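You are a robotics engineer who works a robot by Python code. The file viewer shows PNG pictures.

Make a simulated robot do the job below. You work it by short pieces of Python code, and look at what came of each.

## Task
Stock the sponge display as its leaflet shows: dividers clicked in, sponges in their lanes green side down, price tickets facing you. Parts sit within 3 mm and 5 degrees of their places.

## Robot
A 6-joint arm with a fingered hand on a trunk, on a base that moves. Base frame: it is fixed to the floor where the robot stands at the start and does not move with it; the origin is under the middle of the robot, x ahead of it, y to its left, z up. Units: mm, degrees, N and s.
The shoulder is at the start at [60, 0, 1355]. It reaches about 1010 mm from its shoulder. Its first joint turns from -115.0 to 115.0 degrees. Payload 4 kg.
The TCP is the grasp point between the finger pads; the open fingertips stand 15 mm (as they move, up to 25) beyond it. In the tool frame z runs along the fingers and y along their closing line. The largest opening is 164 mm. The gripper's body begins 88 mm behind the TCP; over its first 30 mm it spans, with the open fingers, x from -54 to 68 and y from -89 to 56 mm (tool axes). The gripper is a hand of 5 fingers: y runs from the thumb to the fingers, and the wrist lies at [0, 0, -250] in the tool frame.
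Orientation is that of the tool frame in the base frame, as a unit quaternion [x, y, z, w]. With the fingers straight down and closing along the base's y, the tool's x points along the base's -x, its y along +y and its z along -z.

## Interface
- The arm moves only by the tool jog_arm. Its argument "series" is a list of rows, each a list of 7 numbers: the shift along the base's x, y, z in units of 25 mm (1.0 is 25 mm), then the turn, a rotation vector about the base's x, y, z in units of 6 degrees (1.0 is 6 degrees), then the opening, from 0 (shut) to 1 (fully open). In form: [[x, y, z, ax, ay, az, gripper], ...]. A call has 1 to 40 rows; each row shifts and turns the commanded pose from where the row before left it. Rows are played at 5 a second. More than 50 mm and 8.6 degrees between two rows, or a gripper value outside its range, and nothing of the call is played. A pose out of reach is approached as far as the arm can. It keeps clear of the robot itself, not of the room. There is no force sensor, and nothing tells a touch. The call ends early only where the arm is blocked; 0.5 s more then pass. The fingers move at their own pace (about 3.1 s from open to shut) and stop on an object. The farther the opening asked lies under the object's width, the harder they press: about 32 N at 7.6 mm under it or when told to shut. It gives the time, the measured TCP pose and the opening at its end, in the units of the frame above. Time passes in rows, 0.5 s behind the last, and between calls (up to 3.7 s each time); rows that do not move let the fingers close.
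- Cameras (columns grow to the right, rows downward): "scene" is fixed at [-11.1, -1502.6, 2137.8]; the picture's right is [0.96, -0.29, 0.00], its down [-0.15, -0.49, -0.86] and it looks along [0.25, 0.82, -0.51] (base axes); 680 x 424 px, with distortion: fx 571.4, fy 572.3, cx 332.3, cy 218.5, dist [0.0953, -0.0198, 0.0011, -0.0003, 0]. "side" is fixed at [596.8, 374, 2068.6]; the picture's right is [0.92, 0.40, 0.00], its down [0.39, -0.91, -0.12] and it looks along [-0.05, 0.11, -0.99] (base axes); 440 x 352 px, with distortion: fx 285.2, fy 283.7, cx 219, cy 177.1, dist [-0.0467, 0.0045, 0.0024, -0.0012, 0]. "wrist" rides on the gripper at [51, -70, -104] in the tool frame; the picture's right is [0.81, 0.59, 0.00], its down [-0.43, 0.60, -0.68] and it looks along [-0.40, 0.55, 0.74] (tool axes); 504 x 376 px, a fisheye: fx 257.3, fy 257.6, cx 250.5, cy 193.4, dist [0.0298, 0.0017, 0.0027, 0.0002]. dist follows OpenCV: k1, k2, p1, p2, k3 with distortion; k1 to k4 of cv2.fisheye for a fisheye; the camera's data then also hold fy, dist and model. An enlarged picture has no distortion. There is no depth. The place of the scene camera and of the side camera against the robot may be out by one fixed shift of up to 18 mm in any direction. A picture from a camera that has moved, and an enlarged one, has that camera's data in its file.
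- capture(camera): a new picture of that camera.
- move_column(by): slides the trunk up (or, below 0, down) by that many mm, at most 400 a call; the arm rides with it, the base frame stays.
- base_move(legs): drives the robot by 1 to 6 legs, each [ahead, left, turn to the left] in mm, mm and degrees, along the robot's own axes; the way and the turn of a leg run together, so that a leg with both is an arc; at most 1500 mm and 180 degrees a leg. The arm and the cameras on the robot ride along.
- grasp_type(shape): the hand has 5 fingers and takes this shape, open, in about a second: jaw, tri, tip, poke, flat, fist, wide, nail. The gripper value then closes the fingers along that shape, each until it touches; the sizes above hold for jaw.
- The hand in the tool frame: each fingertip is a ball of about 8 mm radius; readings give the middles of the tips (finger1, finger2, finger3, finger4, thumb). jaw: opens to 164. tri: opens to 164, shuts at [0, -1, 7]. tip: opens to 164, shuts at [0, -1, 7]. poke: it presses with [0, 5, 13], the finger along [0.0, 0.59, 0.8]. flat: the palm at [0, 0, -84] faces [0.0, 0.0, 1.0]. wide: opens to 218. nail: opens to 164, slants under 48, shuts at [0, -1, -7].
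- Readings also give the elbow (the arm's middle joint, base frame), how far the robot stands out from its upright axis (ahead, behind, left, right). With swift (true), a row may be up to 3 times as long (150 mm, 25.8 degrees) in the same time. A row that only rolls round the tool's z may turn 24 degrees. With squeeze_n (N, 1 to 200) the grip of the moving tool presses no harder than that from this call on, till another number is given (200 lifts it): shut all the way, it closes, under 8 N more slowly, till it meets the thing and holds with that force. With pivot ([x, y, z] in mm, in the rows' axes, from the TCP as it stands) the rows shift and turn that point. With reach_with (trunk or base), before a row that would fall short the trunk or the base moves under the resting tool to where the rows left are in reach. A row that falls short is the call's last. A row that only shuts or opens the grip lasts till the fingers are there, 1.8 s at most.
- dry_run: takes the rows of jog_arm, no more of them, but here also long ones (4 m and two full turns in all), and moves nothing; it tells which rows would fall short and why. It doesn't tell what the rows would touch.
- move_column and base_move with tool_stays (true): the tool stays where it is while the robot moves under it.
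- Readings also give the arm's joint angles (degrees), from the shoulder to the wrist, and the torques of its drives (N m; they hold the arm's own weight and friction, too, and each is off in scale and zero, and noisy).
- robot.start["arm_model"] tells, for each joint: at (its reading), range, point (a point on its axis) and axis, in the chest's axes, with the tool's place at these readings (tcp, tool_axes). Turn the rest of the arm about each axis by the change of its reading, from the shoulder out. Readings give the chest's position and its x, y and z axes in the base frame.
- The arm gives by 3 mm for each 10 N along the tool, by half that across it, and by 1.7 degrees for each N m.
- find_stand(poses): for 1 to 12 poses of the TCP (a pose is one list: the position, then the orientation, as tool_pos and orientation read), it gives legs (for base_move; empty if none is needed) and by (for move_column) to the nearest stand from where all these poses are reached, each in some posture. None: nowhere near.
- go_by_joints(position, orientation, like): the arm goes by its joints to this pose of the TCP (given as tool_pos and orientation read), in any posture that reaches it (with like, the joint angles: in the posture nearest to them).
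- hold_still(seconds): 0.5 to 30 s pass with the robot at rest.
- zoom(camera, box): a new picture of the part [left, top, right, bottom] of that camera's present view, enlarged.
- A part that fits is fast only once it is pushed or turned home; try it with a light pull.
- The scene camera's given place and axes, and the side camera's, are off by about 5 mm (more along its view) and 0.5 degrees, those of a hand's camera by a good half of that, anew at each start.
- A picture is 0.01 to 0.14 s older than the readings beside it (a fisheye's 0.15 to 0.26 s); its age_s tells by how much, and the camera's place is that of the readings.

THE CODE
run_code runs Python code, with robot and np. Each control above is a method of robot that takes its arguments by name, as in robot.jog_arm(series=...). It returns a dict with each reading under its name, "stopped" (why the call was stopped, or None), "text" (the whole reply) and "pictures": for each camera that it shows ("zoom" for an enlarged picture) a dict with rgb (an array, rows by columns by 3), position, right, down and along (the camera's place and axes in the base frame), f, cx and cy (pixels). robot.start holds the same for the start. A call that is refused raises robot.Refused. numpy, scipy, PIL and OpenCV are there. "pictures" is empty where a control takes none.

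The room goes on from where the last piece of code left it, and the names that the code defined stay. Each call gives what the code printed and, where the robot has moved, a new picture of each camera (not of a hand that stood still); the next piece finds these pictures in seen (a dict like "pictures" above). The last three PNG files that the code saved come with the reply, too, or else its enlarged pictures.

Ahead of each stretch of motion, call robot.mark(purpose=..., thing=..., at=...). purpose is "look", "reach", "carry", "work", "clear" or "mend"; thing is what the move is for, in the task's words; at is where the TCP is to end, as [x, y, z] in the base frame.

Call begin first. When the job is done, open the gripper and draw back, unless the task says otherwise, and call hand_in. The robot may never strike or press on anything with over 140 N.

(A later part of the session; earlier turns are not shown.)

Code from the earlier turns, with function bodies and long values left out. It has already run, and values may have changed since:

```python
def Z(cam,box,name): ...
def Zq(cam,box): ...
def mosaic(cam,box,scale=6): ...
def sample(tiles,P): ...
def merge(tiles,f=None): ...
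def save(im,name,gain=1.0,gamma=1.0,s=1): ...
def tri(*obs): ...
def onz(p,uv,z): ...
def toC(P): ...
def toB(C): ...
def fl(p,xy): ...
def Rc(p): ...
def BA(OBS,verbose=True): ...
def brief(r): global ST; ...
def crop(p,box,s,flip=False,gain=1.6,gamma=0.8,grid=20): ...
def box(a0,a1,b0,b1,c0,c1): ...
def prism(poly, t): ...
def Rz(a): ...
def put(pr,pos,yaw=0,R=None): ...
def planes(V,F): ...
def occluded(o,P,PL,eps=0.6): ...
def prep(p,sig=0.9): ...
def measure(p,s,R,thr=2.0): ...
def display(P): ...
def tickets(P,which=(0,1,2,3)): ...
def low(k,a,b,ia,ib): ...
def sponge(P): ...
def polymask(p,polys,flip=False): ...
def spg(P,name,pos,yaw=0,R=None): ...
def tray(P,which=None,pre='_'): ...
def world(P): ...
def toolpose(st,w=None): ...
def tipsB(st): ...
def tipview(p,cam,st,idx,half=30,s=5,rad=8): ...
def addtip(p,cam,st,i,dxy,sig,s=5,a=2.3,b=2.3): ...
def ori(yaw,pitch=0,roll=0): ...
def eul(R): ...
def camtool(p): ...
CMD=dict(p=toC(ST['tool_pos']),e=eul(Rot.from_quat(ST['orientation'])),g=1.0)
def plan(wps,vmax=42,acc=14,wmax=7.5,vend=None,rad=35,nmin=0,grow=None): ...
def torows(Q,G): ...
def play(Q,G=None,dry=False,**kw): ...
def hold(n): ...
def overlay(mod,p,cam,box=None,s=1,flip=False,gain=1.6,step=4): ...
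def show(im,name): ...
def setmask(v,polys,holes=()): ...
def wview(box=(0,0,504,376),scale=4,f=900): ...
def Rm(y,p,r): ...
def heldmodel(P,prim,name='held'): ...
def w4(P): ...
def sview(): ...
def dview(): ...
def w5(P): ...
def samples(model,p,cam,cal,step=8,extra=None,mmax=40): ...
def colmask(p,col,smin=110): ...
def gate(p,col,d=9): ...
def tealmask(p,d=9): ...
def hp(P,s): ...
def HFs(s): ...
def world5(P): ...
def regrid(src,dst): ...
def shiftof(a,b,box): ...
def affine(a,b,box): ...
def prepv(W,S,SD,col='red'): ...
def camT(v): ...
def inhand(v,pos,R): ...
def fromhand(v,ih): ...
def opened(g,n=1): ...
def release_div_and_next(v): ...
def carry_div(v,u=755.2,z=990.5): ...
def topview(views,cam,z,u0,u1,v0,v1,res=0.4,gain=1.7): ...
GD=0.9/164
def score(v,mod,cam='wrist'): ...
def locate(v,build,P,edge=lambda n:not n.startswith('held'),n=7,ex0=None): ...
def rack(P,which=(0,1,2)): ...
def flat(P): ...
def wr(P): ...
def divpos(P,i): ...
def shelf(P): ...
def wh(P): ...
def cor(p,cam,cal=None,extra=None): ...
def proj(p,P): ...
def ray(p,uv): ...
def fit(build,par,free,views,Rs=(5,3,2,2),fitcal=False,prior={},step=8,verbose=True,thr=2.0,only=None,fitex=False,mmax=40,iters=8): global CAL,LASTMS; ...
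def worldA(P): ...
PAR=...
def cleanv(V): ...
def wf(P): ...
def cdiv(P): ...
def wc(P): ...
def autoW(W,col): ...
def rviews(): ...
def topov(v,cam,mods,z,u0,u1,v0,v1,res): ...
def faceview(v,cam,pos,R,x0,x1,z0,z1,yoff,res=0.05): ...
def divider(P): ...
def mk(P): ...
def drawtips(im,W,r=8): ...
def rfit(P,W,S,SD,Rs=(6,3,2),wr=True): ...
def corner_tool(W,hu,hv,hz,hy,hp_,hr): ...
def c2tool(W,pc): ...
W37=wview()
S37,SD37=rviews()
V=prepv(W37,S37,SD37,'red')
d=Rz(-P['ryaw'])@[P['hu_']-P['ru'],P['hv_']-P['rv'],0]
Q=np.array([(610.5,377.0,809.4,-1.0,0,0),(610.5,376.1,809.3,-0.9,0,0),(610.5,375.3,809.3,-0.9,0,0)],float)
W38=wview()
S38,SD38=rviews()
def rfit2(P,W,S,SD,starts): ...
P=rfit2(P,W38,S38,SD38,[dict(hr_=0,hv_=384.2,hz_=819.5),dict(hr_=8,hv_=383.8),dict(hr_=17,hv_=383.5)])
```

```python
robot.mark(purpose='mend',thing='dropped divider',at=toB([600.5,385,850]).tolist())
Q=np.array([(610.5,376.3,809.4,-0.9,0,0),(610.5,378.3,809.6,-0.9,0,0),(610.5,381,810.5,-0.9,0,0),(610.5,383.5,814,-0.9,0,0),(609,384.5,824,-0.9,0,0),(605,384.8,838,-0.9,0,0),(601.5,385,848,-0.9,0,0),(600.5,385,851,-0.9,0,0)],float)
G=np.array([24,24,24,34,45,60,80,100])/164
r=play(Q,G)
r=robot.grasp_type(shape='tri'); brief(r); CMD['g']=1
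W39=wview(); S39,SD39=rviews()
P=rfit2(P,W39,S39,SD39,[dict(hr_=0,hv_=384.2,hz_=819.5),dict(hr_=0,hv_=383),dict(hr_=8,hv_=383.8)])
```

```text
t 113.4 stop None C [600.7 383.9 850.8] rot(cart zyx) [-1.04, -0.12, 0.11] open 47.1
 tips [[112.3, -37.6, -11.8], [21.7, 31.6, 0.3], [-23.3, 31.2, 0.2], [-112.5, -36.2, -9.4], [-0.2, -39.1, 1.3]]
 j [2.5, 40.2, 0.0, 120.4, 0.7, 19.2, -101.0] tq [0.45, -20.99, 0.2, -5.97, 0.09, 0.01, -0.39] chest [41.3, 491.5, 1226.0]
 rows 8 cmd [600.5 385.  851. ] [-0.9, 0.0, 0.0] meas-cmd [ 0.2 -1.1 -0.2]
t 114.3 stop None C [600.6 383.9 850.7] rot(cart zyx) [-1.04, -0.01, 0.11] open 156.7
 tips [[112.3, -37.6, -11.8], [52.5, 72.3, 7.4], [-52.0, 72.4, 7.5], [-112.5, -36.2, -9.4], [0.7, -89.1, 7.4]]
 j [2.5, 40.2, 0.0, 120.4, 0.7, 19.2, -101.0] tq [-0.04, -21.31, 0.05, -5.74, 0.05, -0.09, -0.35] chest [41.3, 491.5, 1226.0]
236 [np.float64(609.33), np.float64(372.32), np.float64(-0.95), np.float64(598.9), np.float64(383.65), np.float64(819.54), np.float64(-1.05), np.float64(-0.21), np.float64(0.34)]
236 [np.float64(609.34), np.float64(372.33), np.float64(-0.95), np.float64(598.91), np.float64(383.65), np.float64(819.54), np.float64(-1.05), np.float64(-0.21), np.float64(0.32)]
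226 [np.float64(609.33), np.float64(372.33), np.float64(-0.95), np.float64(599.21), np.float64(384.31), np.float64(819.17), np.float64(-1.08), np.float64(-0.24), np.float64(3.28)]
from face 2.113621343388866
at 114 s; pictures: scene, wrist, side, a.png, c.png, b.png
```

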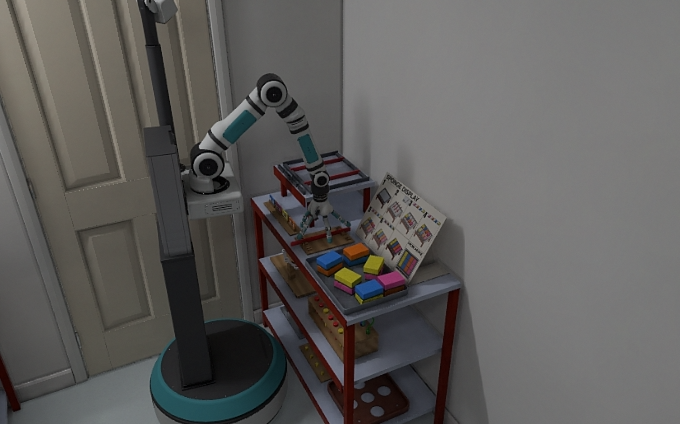

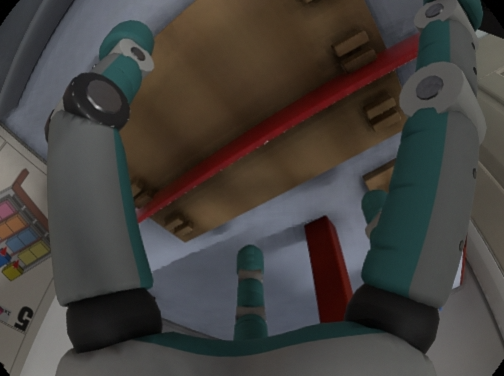

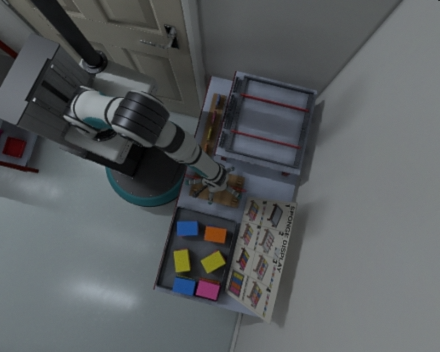

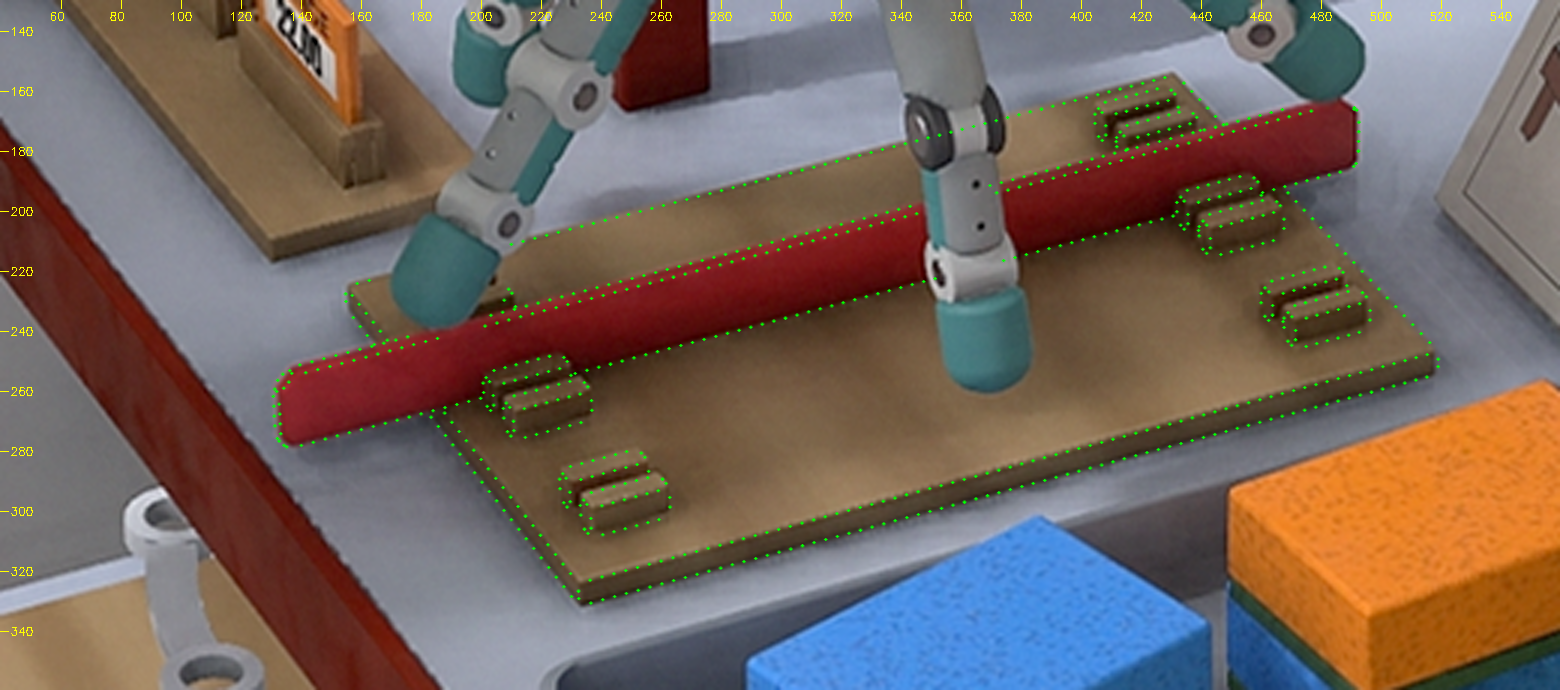

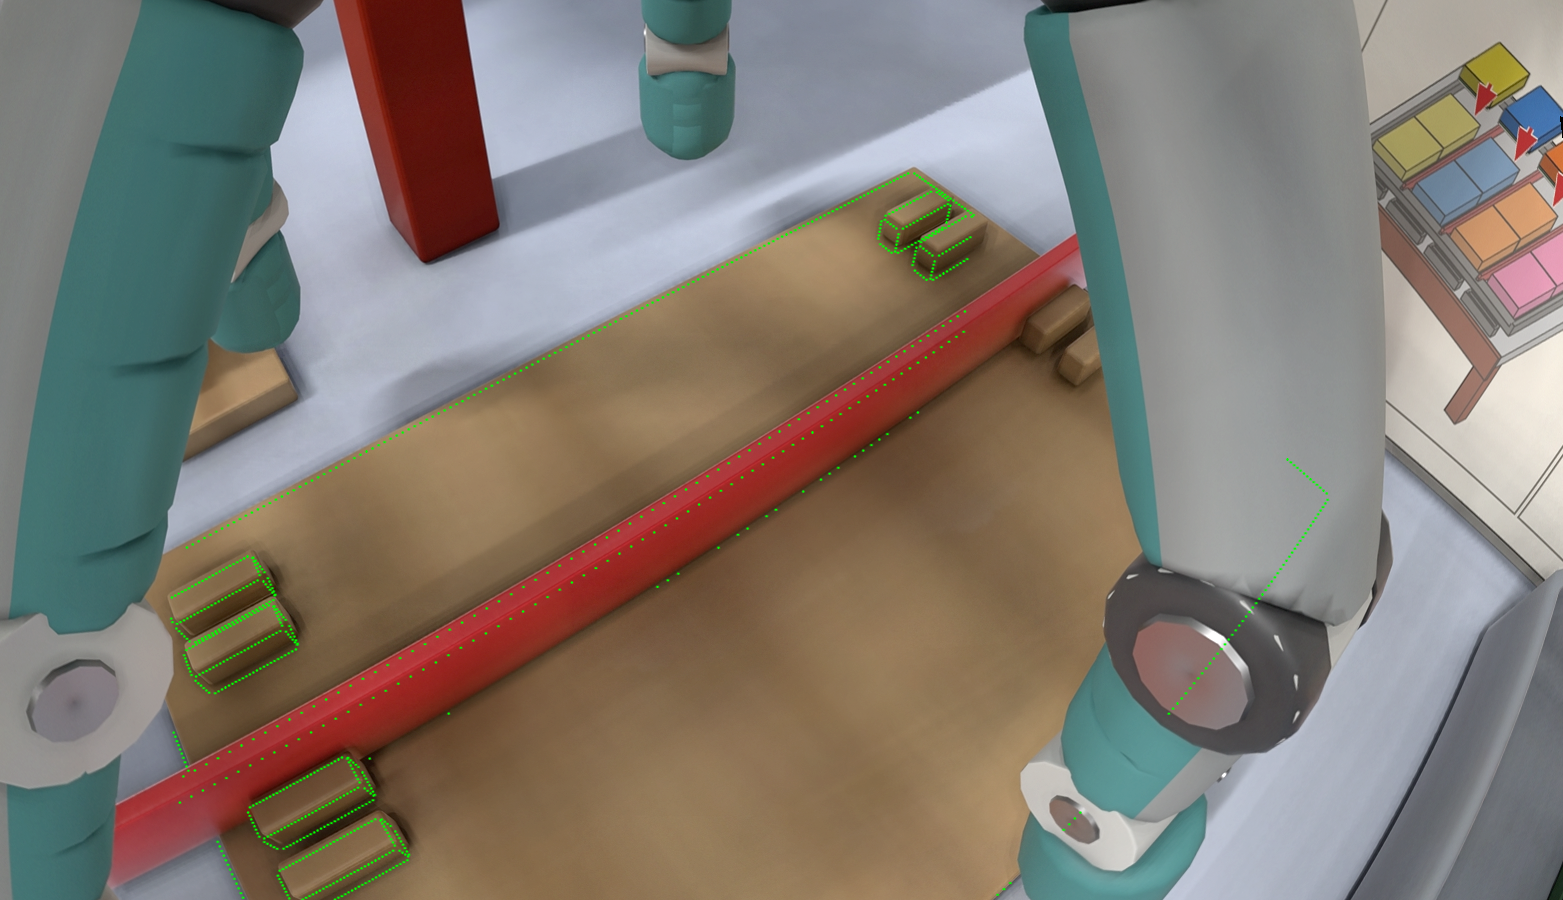

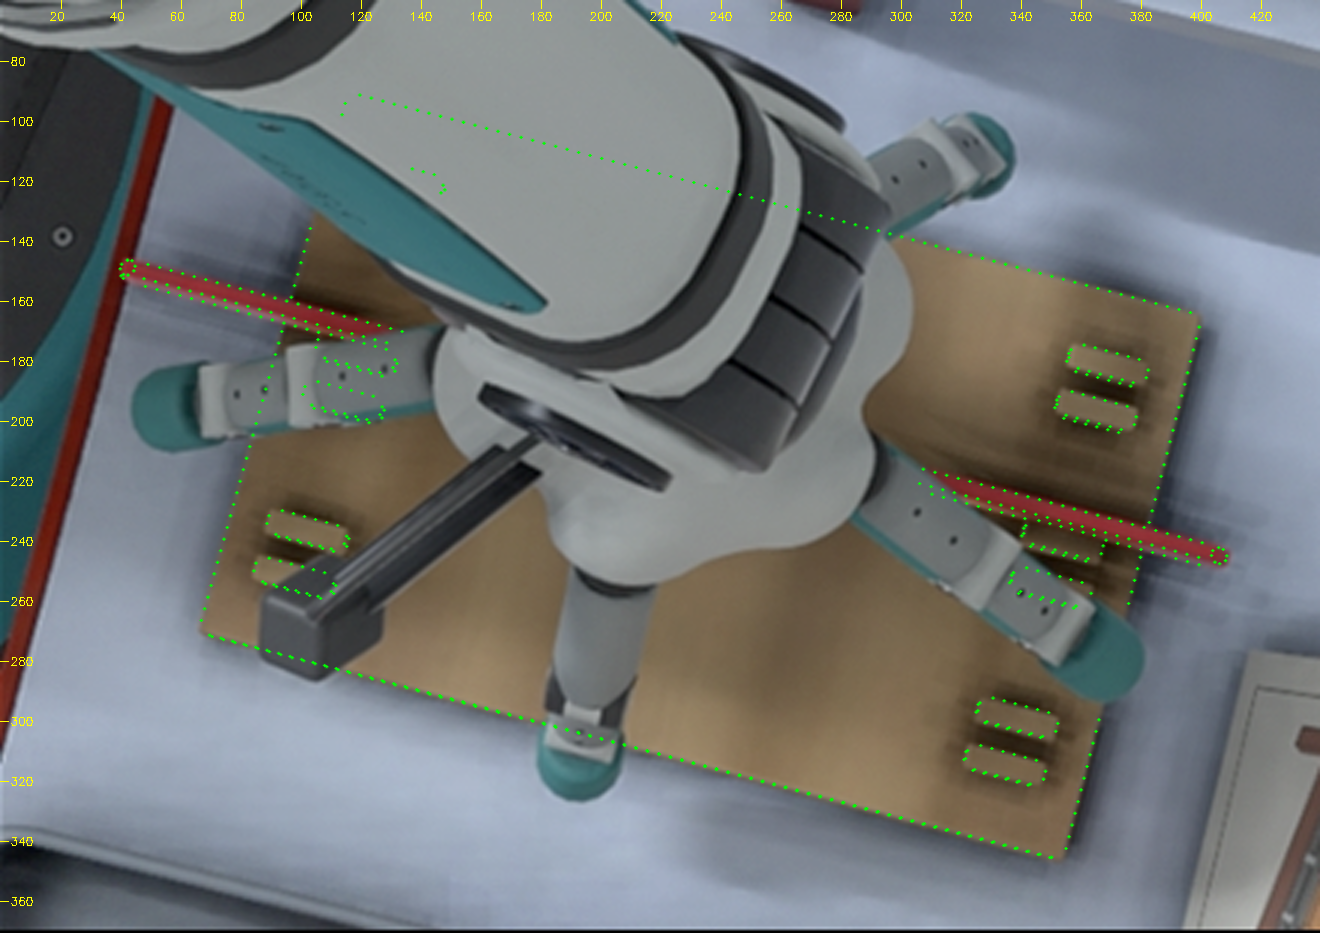

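```python
PAR.update({k:P[k] for k in('ru','rv','ryaw')}); P39=dict(P)
robot.mark(purpose='reach',thing='middle divider',at=toB([599.7,385,826.3]).tolist())
zs=np.r_[np.linspace(851,838,13)[1:],835.5,832,828.5,826.3]
Q=np.array([(600.5-0.8*(i+1)/len(zs),385,z,-1.1,0,0) for i,z in enumerate(zs)])
r=play(Q,18/164,squeeze_n=14)
W40=wview(); S40,SD40=rviews()
P=rfit2(P,W40,S40,SD40,[dict()])
im=drawtips(crop(W40,(0,0,1763,1316),1,True,grid=0).copy(),W40)[400:1000,500:1300]; show(im,'b.png')
print([np.round(toC(x),1) for x in tipsB(ST)])
```

```text
t 118.0 stop None C [600.1 383.1 825.8] rot(cart zyx) [-1.04, -0.01, 0.11] open 18.2
 tips [[112.0, -35.9, -10.1], [8.4, 14.2, 5.9], [-10.6, 13.2, 6.7], [-108.7, -35.0, -6.9], [0.5, -17.7, 5.4]]
 j [2.6, 44.0, 0.0, 118.9, 0.8, 16.9, -101.2] tq [-0.73, -21.05, 0.08, -4.9, 0.1, -0.12, -0.29] chest [41.4, 491.4, 1226.0]
 rows 16 cmd [599.7 385.  826.3] [-1.1, 0.0, 0.0] meas-cmd [ 0.4 -1.9 -0.5]
196 [np.float64(609.33), np.float64(372.35), np.float64(-0.96), np.float64(599.01), np.float64(383.69), np.float64(819.51), np.float64(-1.06), np.float64(-0.21), np.float64(0.03)]
from face 2.1322058398378374
[array([487.5, 349.2, 835.8]), array([592. , 397.4, 819.9]), array([610.9, 396.1, 819.1]), array([708.1, 346.1, 832.6]), array([599.3, 365.4, 820.4])]
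at 118 s; pictures: scene, wrist, side, a.png, c.png, b.png
```

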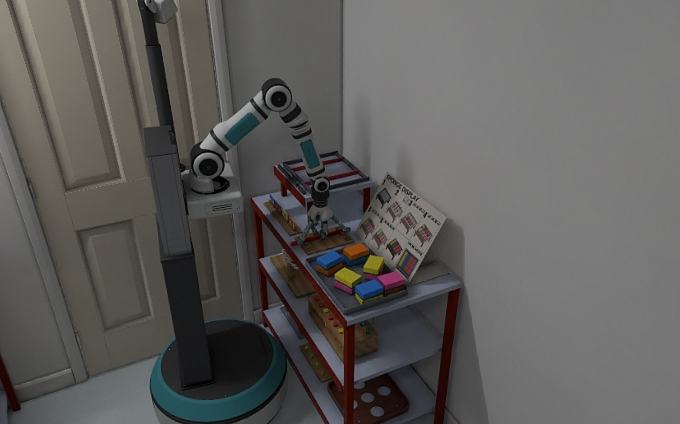

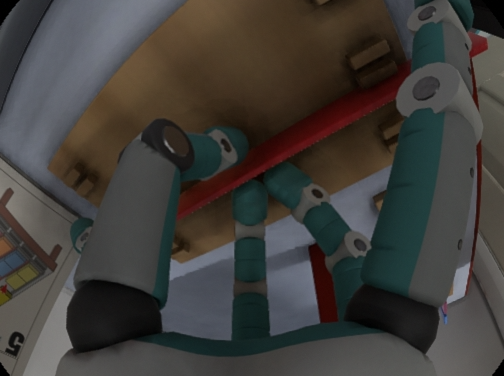

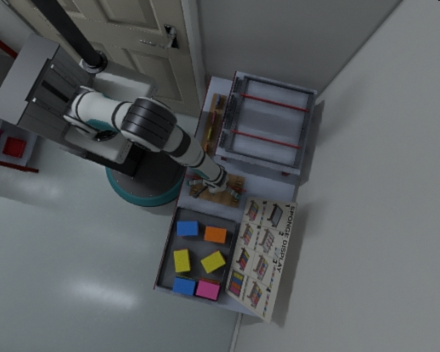

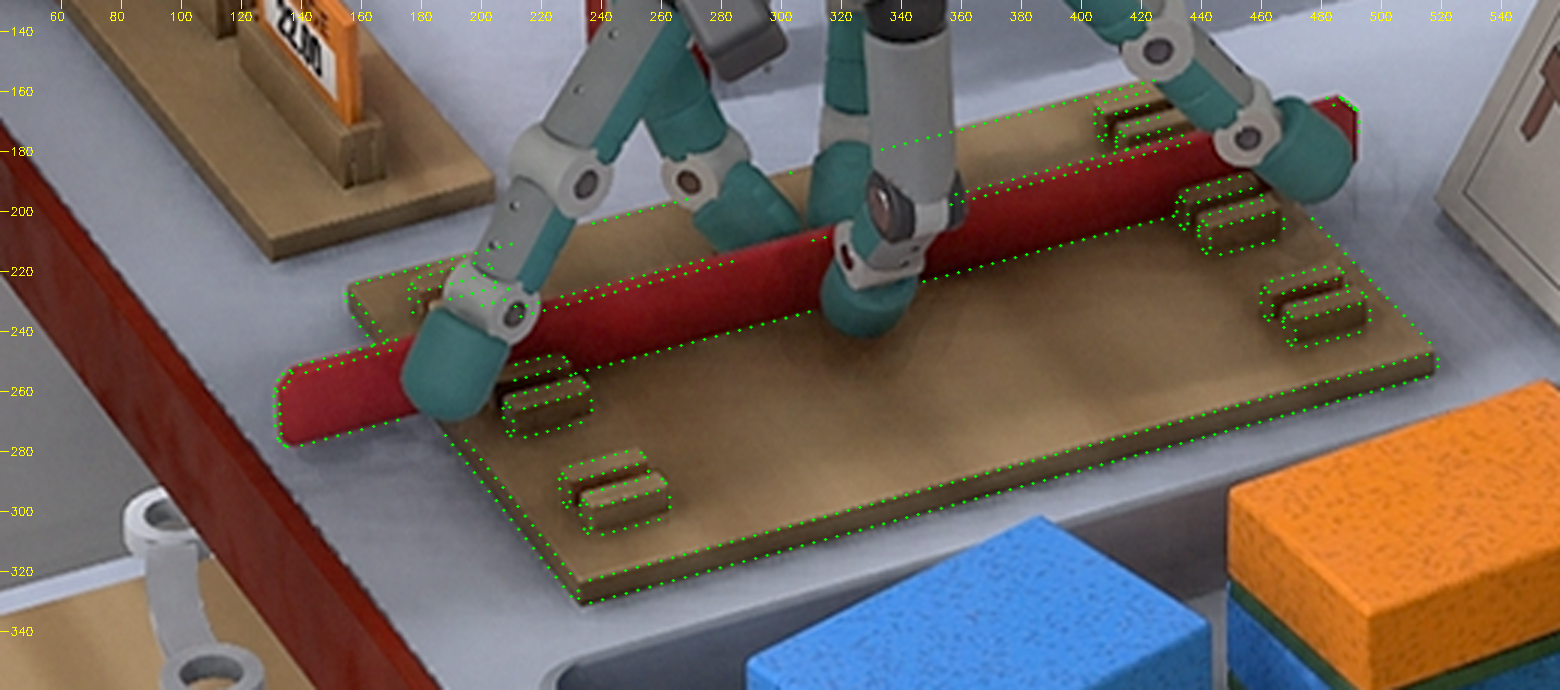

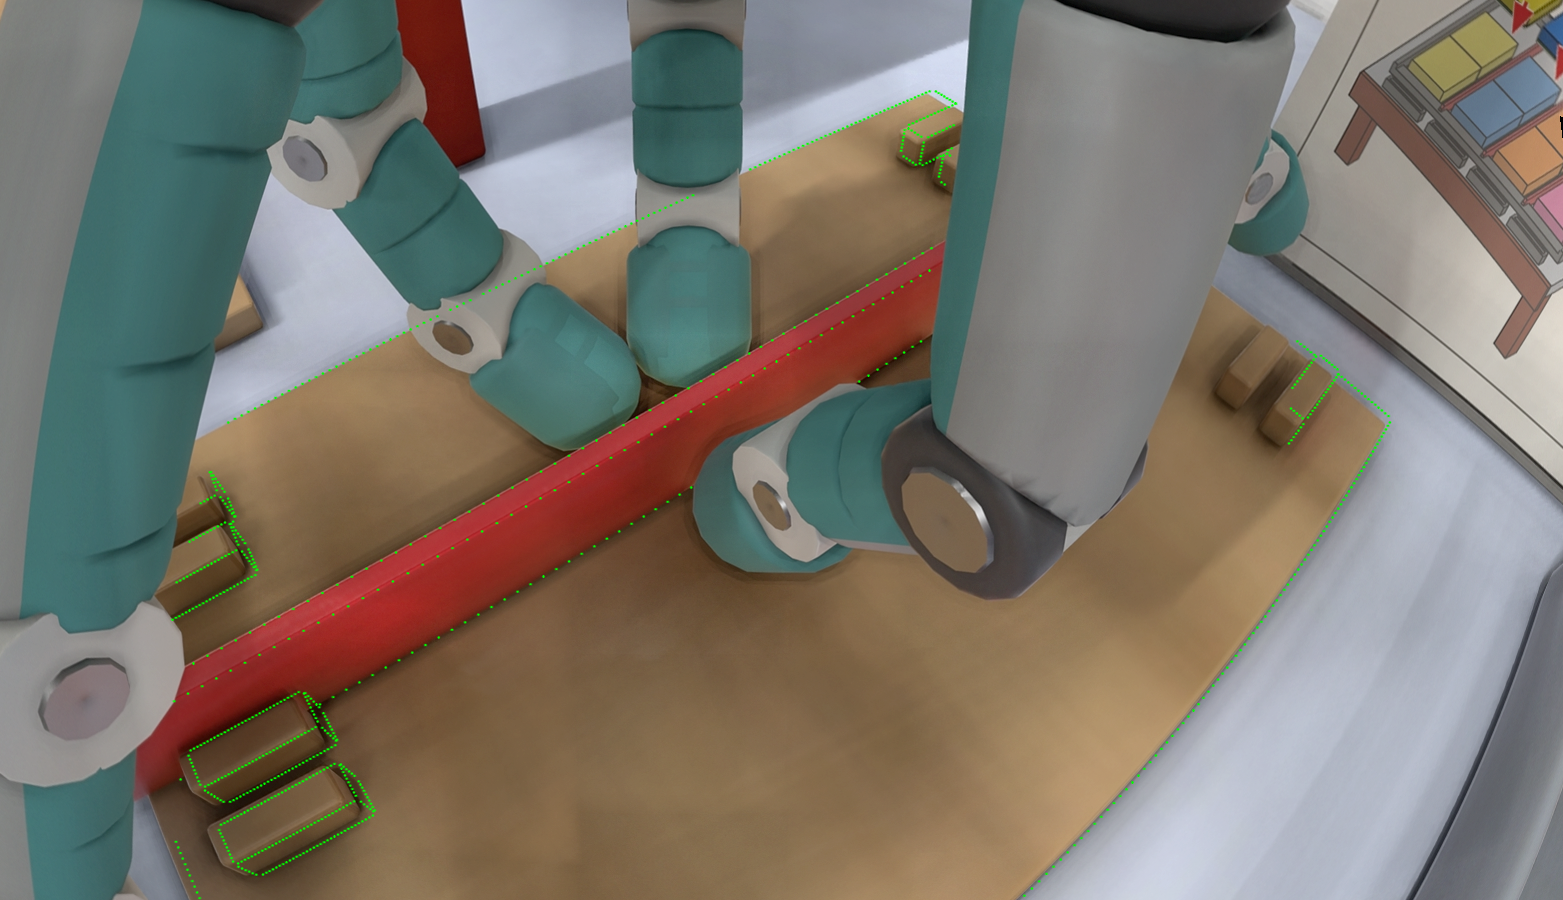

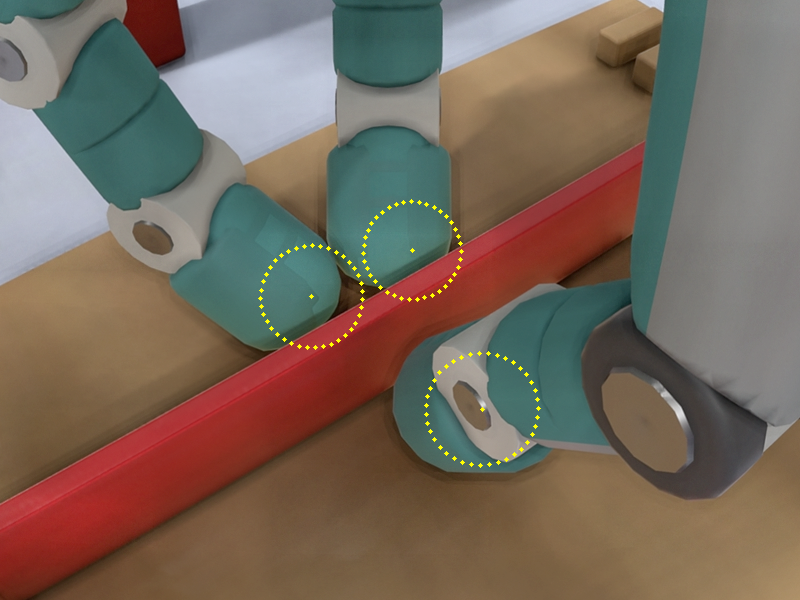

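```python
Q=np.vstack([hold(3),plan([(599.7,385.6,832,-1.1,0,0),(600,386,846,-1.0,0,0)],vmax=10,acc=4,rad=3)])
print(np.round(Q,1))
r=play(Q,GD,squeeze_n=14)
W41=wview(); S41,SD41=rviews()
P.update(hz_=839,hv_=384.6,hu_=599.3)
P=rfit2(P,W41,S41,SD41,[dict(hr_=0),dict(hr_=-6),dict(hr_=6)])
print([np.round(toC(x),1) for x in tipsB(ST)])
```

```text
[[599.7 385.  826.3  -1.1   0.    0. ]
 [599.7 385.  826.3  -1.1   0.    0. ]
 [599.7 385.  826.3  -1.1   0.    0. ]
 [599.7 385.2 828.5  -1.1   0.    0. ]
 [599.7 385.6 833.4  -1.1   0.    0. ]
 [599.9 385.8 839.9  -1.    0.    0. ]
 [600.  385.9 844.2  -1.    0.    0. ]
 [600.  386.  846.   -1.    0.    0. ]]
t 120.7 stop None C [600.3 383.6 845.5] rot(cart zyx) [-1.04, -0.01, 0.11] open 0.6
 tips [[88.8, -29.6, 5.1], [6.9, 7.6, 6.6], [-4.9, 6.5, 7.4], [-89.8, -29.5, 5.5], [-0.5, -6.5, 5.2]]
 j [2.4, 41.0, 0.0, 120.0, 0.7, 18.8, -101.0] tq [0.54, -21.39, 0.19, -5.73, 0.07, -0.02, -0.37] chest [41.3, 491.5, 1226.0]
 rows 8 cmd [600. 386. 846.] [-1.0, 0.0, 0.0] meas-cmd [ 0.3 -2.4 -0.5]
177 [np.float64(609.41), np.float64(372.03), np.float64(-0.96), np.float64(598.51), np.float64(383.91), np.float64(840.43), np.float64(-1.06), np.float64(1.55), np.float64(-2.29)]
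158 [np.float64(609.41), np.float64(372.03), np.float64(-0.95), np.float64(598.9), np.float64(383.95), np.float64(840.52), np.float64(-0.65), np.float64(1.83), np.float64(-6.63)]
178 [np.float64(609.41), np.float64(372.03), np.float64(-0.96), np.float64(598.52), np.float64(383.88), np.float64(840.45), np.float64(-1.1), np.float64(1.53), np.float64(-1.92)]
from face 2.63513802769007
[array([511. , 355.7, 840.3]), array([593.5, 391.4, 838.9]), array([605.3, 390.1, 838.1]), array([689.5, 352.5, 840. ]), array([600.7, 377.1, 840.3])]
at 121 s; pictures: scene, wrist, side, a.png, c.png, b.png
```

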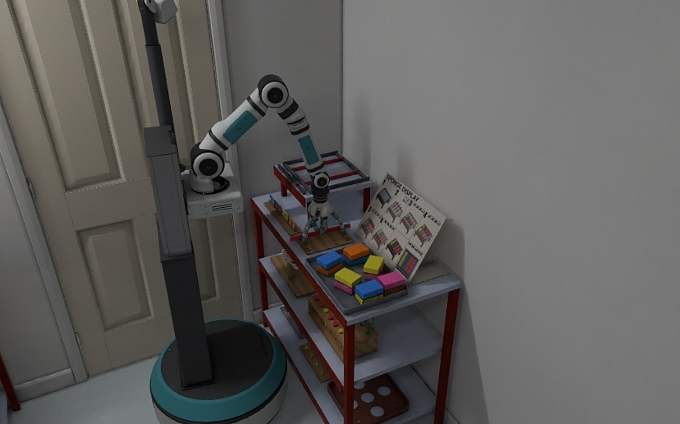

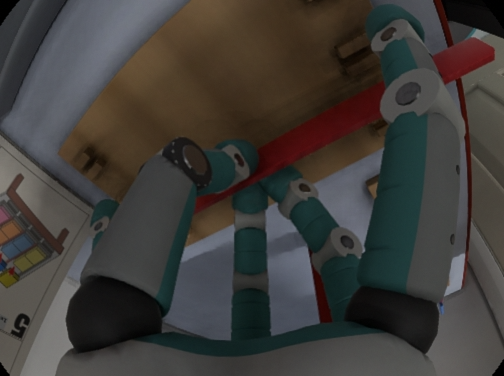

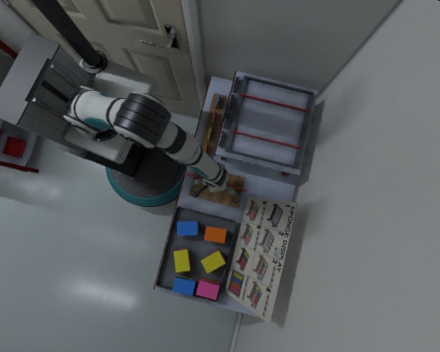

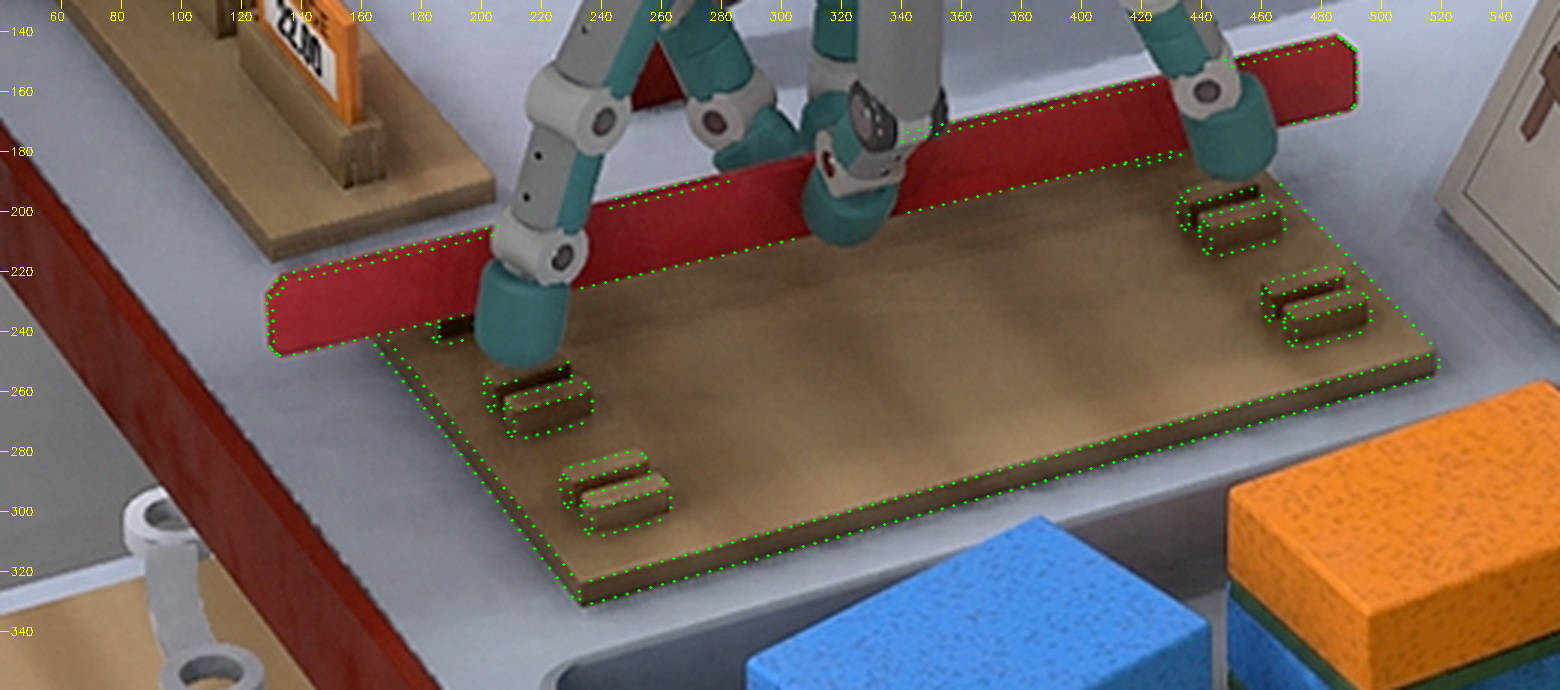

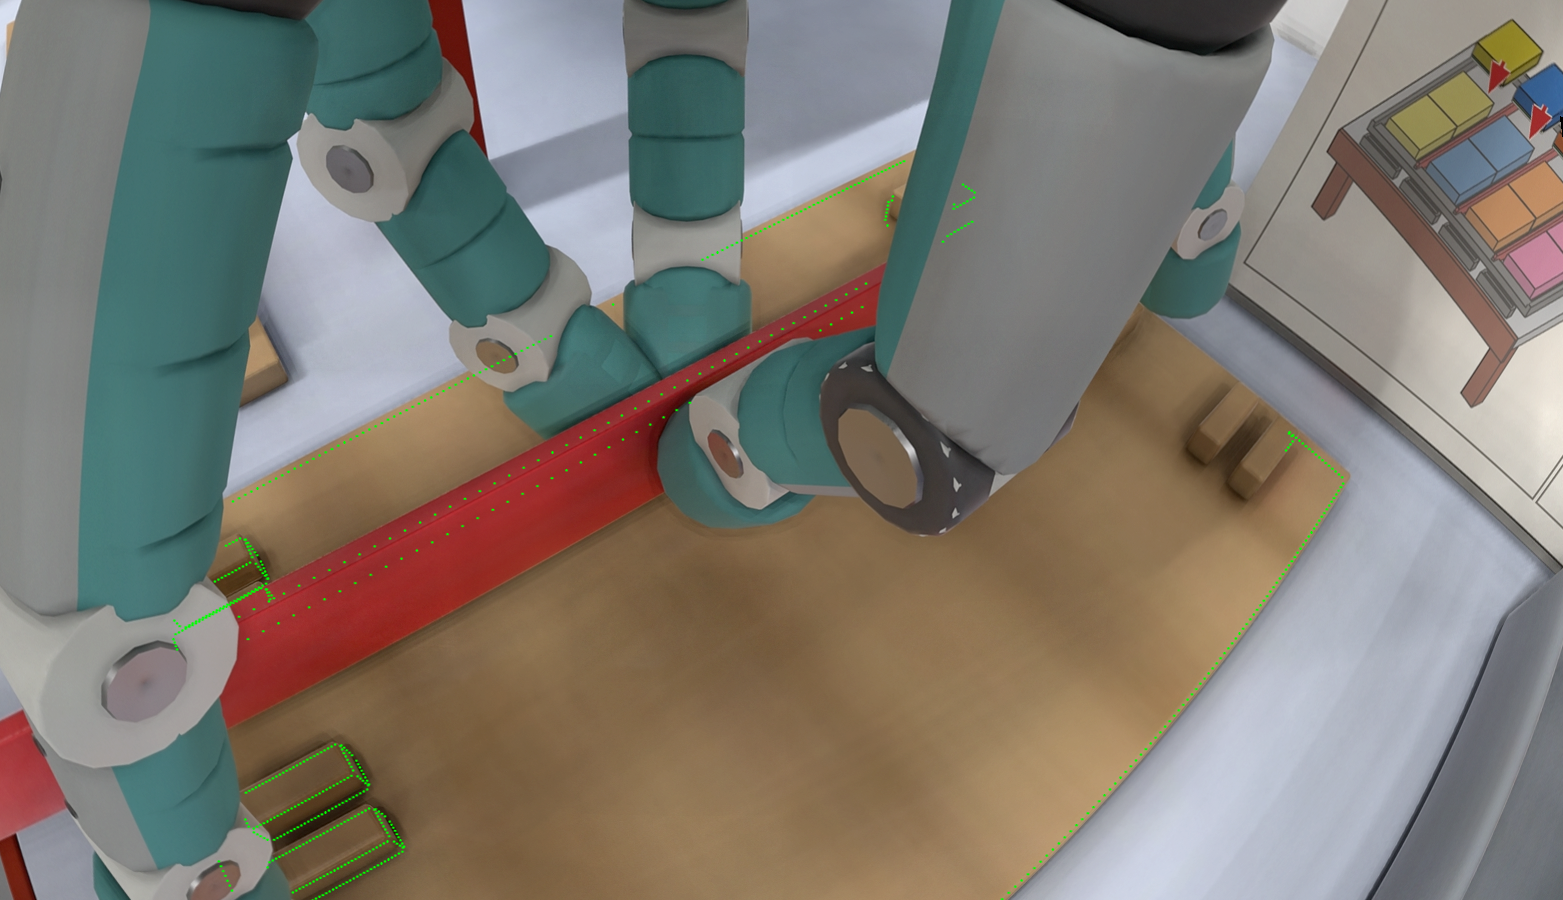

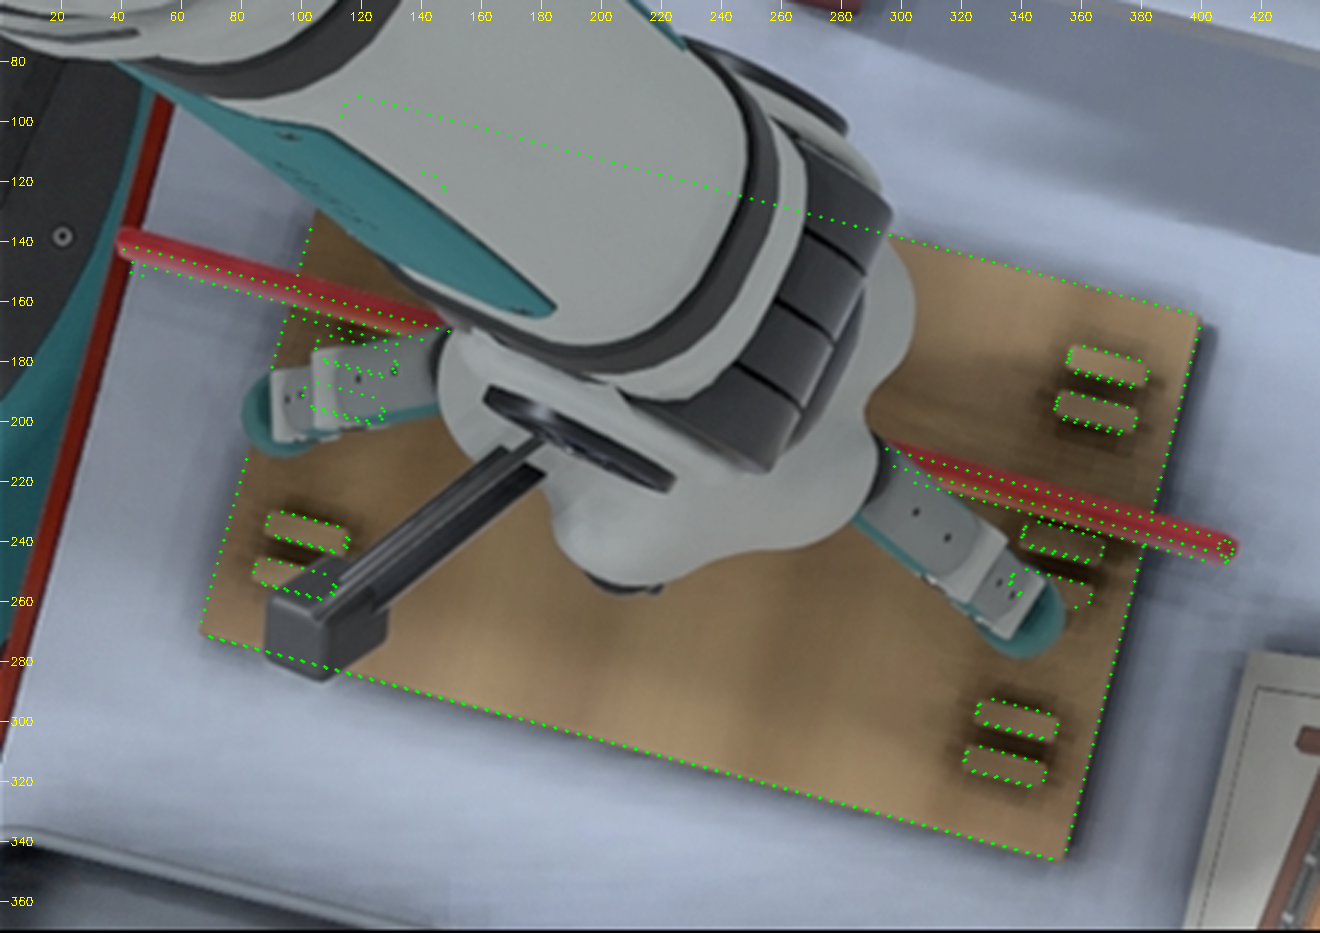

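```python
P=rfit2(P,W41,S41,SD41,[dict(hr_=-9,hv_=386,hy_=-1.7,hz_=839.5,hp_=1.3),dict(hr_=-5,hv_=386.2,hy_=-1.7,hz_=839.5,hp_=1.3),dict(hr_=-12,hv_=385.6,hy_=-1.7,hz_=839.5,hp_=1.3)])
V=prepv(W41,S41,SD41,'red'); autoW(W41,'red')
for p in (S41,SD41): p['edge']=lambda n:True
locate(W41,mk,P)
P=fit(mk,P,HFs('_'),V,Rs=(3,2,2),fitex=True)
show(overlay(mk(P),S41,'scene',(40,130,560,360),3),'a.png');show(overlay(mk(P),W41,'wrist',(200,300,1763,1200),1,True),'c.png');show(overlay(mk(P),SD41,'side',(0,60,440,371),3),'b.png')
```

```text
200 [np.float64(609.41), np.float64(372.03), np.float64(-0.96), np.float64(599.06), np.float64(386.13), np.float64(839.08), np.float64(-1.77), np.float64(1.11), np.float64(-6.97)]
202 [np.float64(609.41), np.float64(372.03), np.float64(-0.96), np.float64(599.06), np.float64(386.13), np.float64(839.07), np.float64(-1.77), np.float64(1.11), np.float64(-6.96)]
201 [np.float64(609.41), np.float64(372.03), np.float64(-0.96), np.float64(599.05), np.float64(386.12), np.float64(839.09), np.float64(-1.76), np.float64(1.12), np.float64(-6.97)]
from face 4.894744810925539
locate [94, 94, 94, 93, 89, 71, 46] [-0.06, -1.07, 1.99, 0.12, 0.08, -0.01]
cost 123.6 n [206, 441, 378] med px [0.61, 0.39, 0.26]
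hu_=599.33(0.25), hv_=386.12(0.11), hz_=838.99(0.14), hy_=-1.78(0.06), hp_=1.11(0.09), hr_=-6.54(0.65)
ex [array([ 0.04, -1.02,  1.87,  0.11,  0.06, -0.05])]
at 121 s; pictures: a.png, c.png, b.png
```

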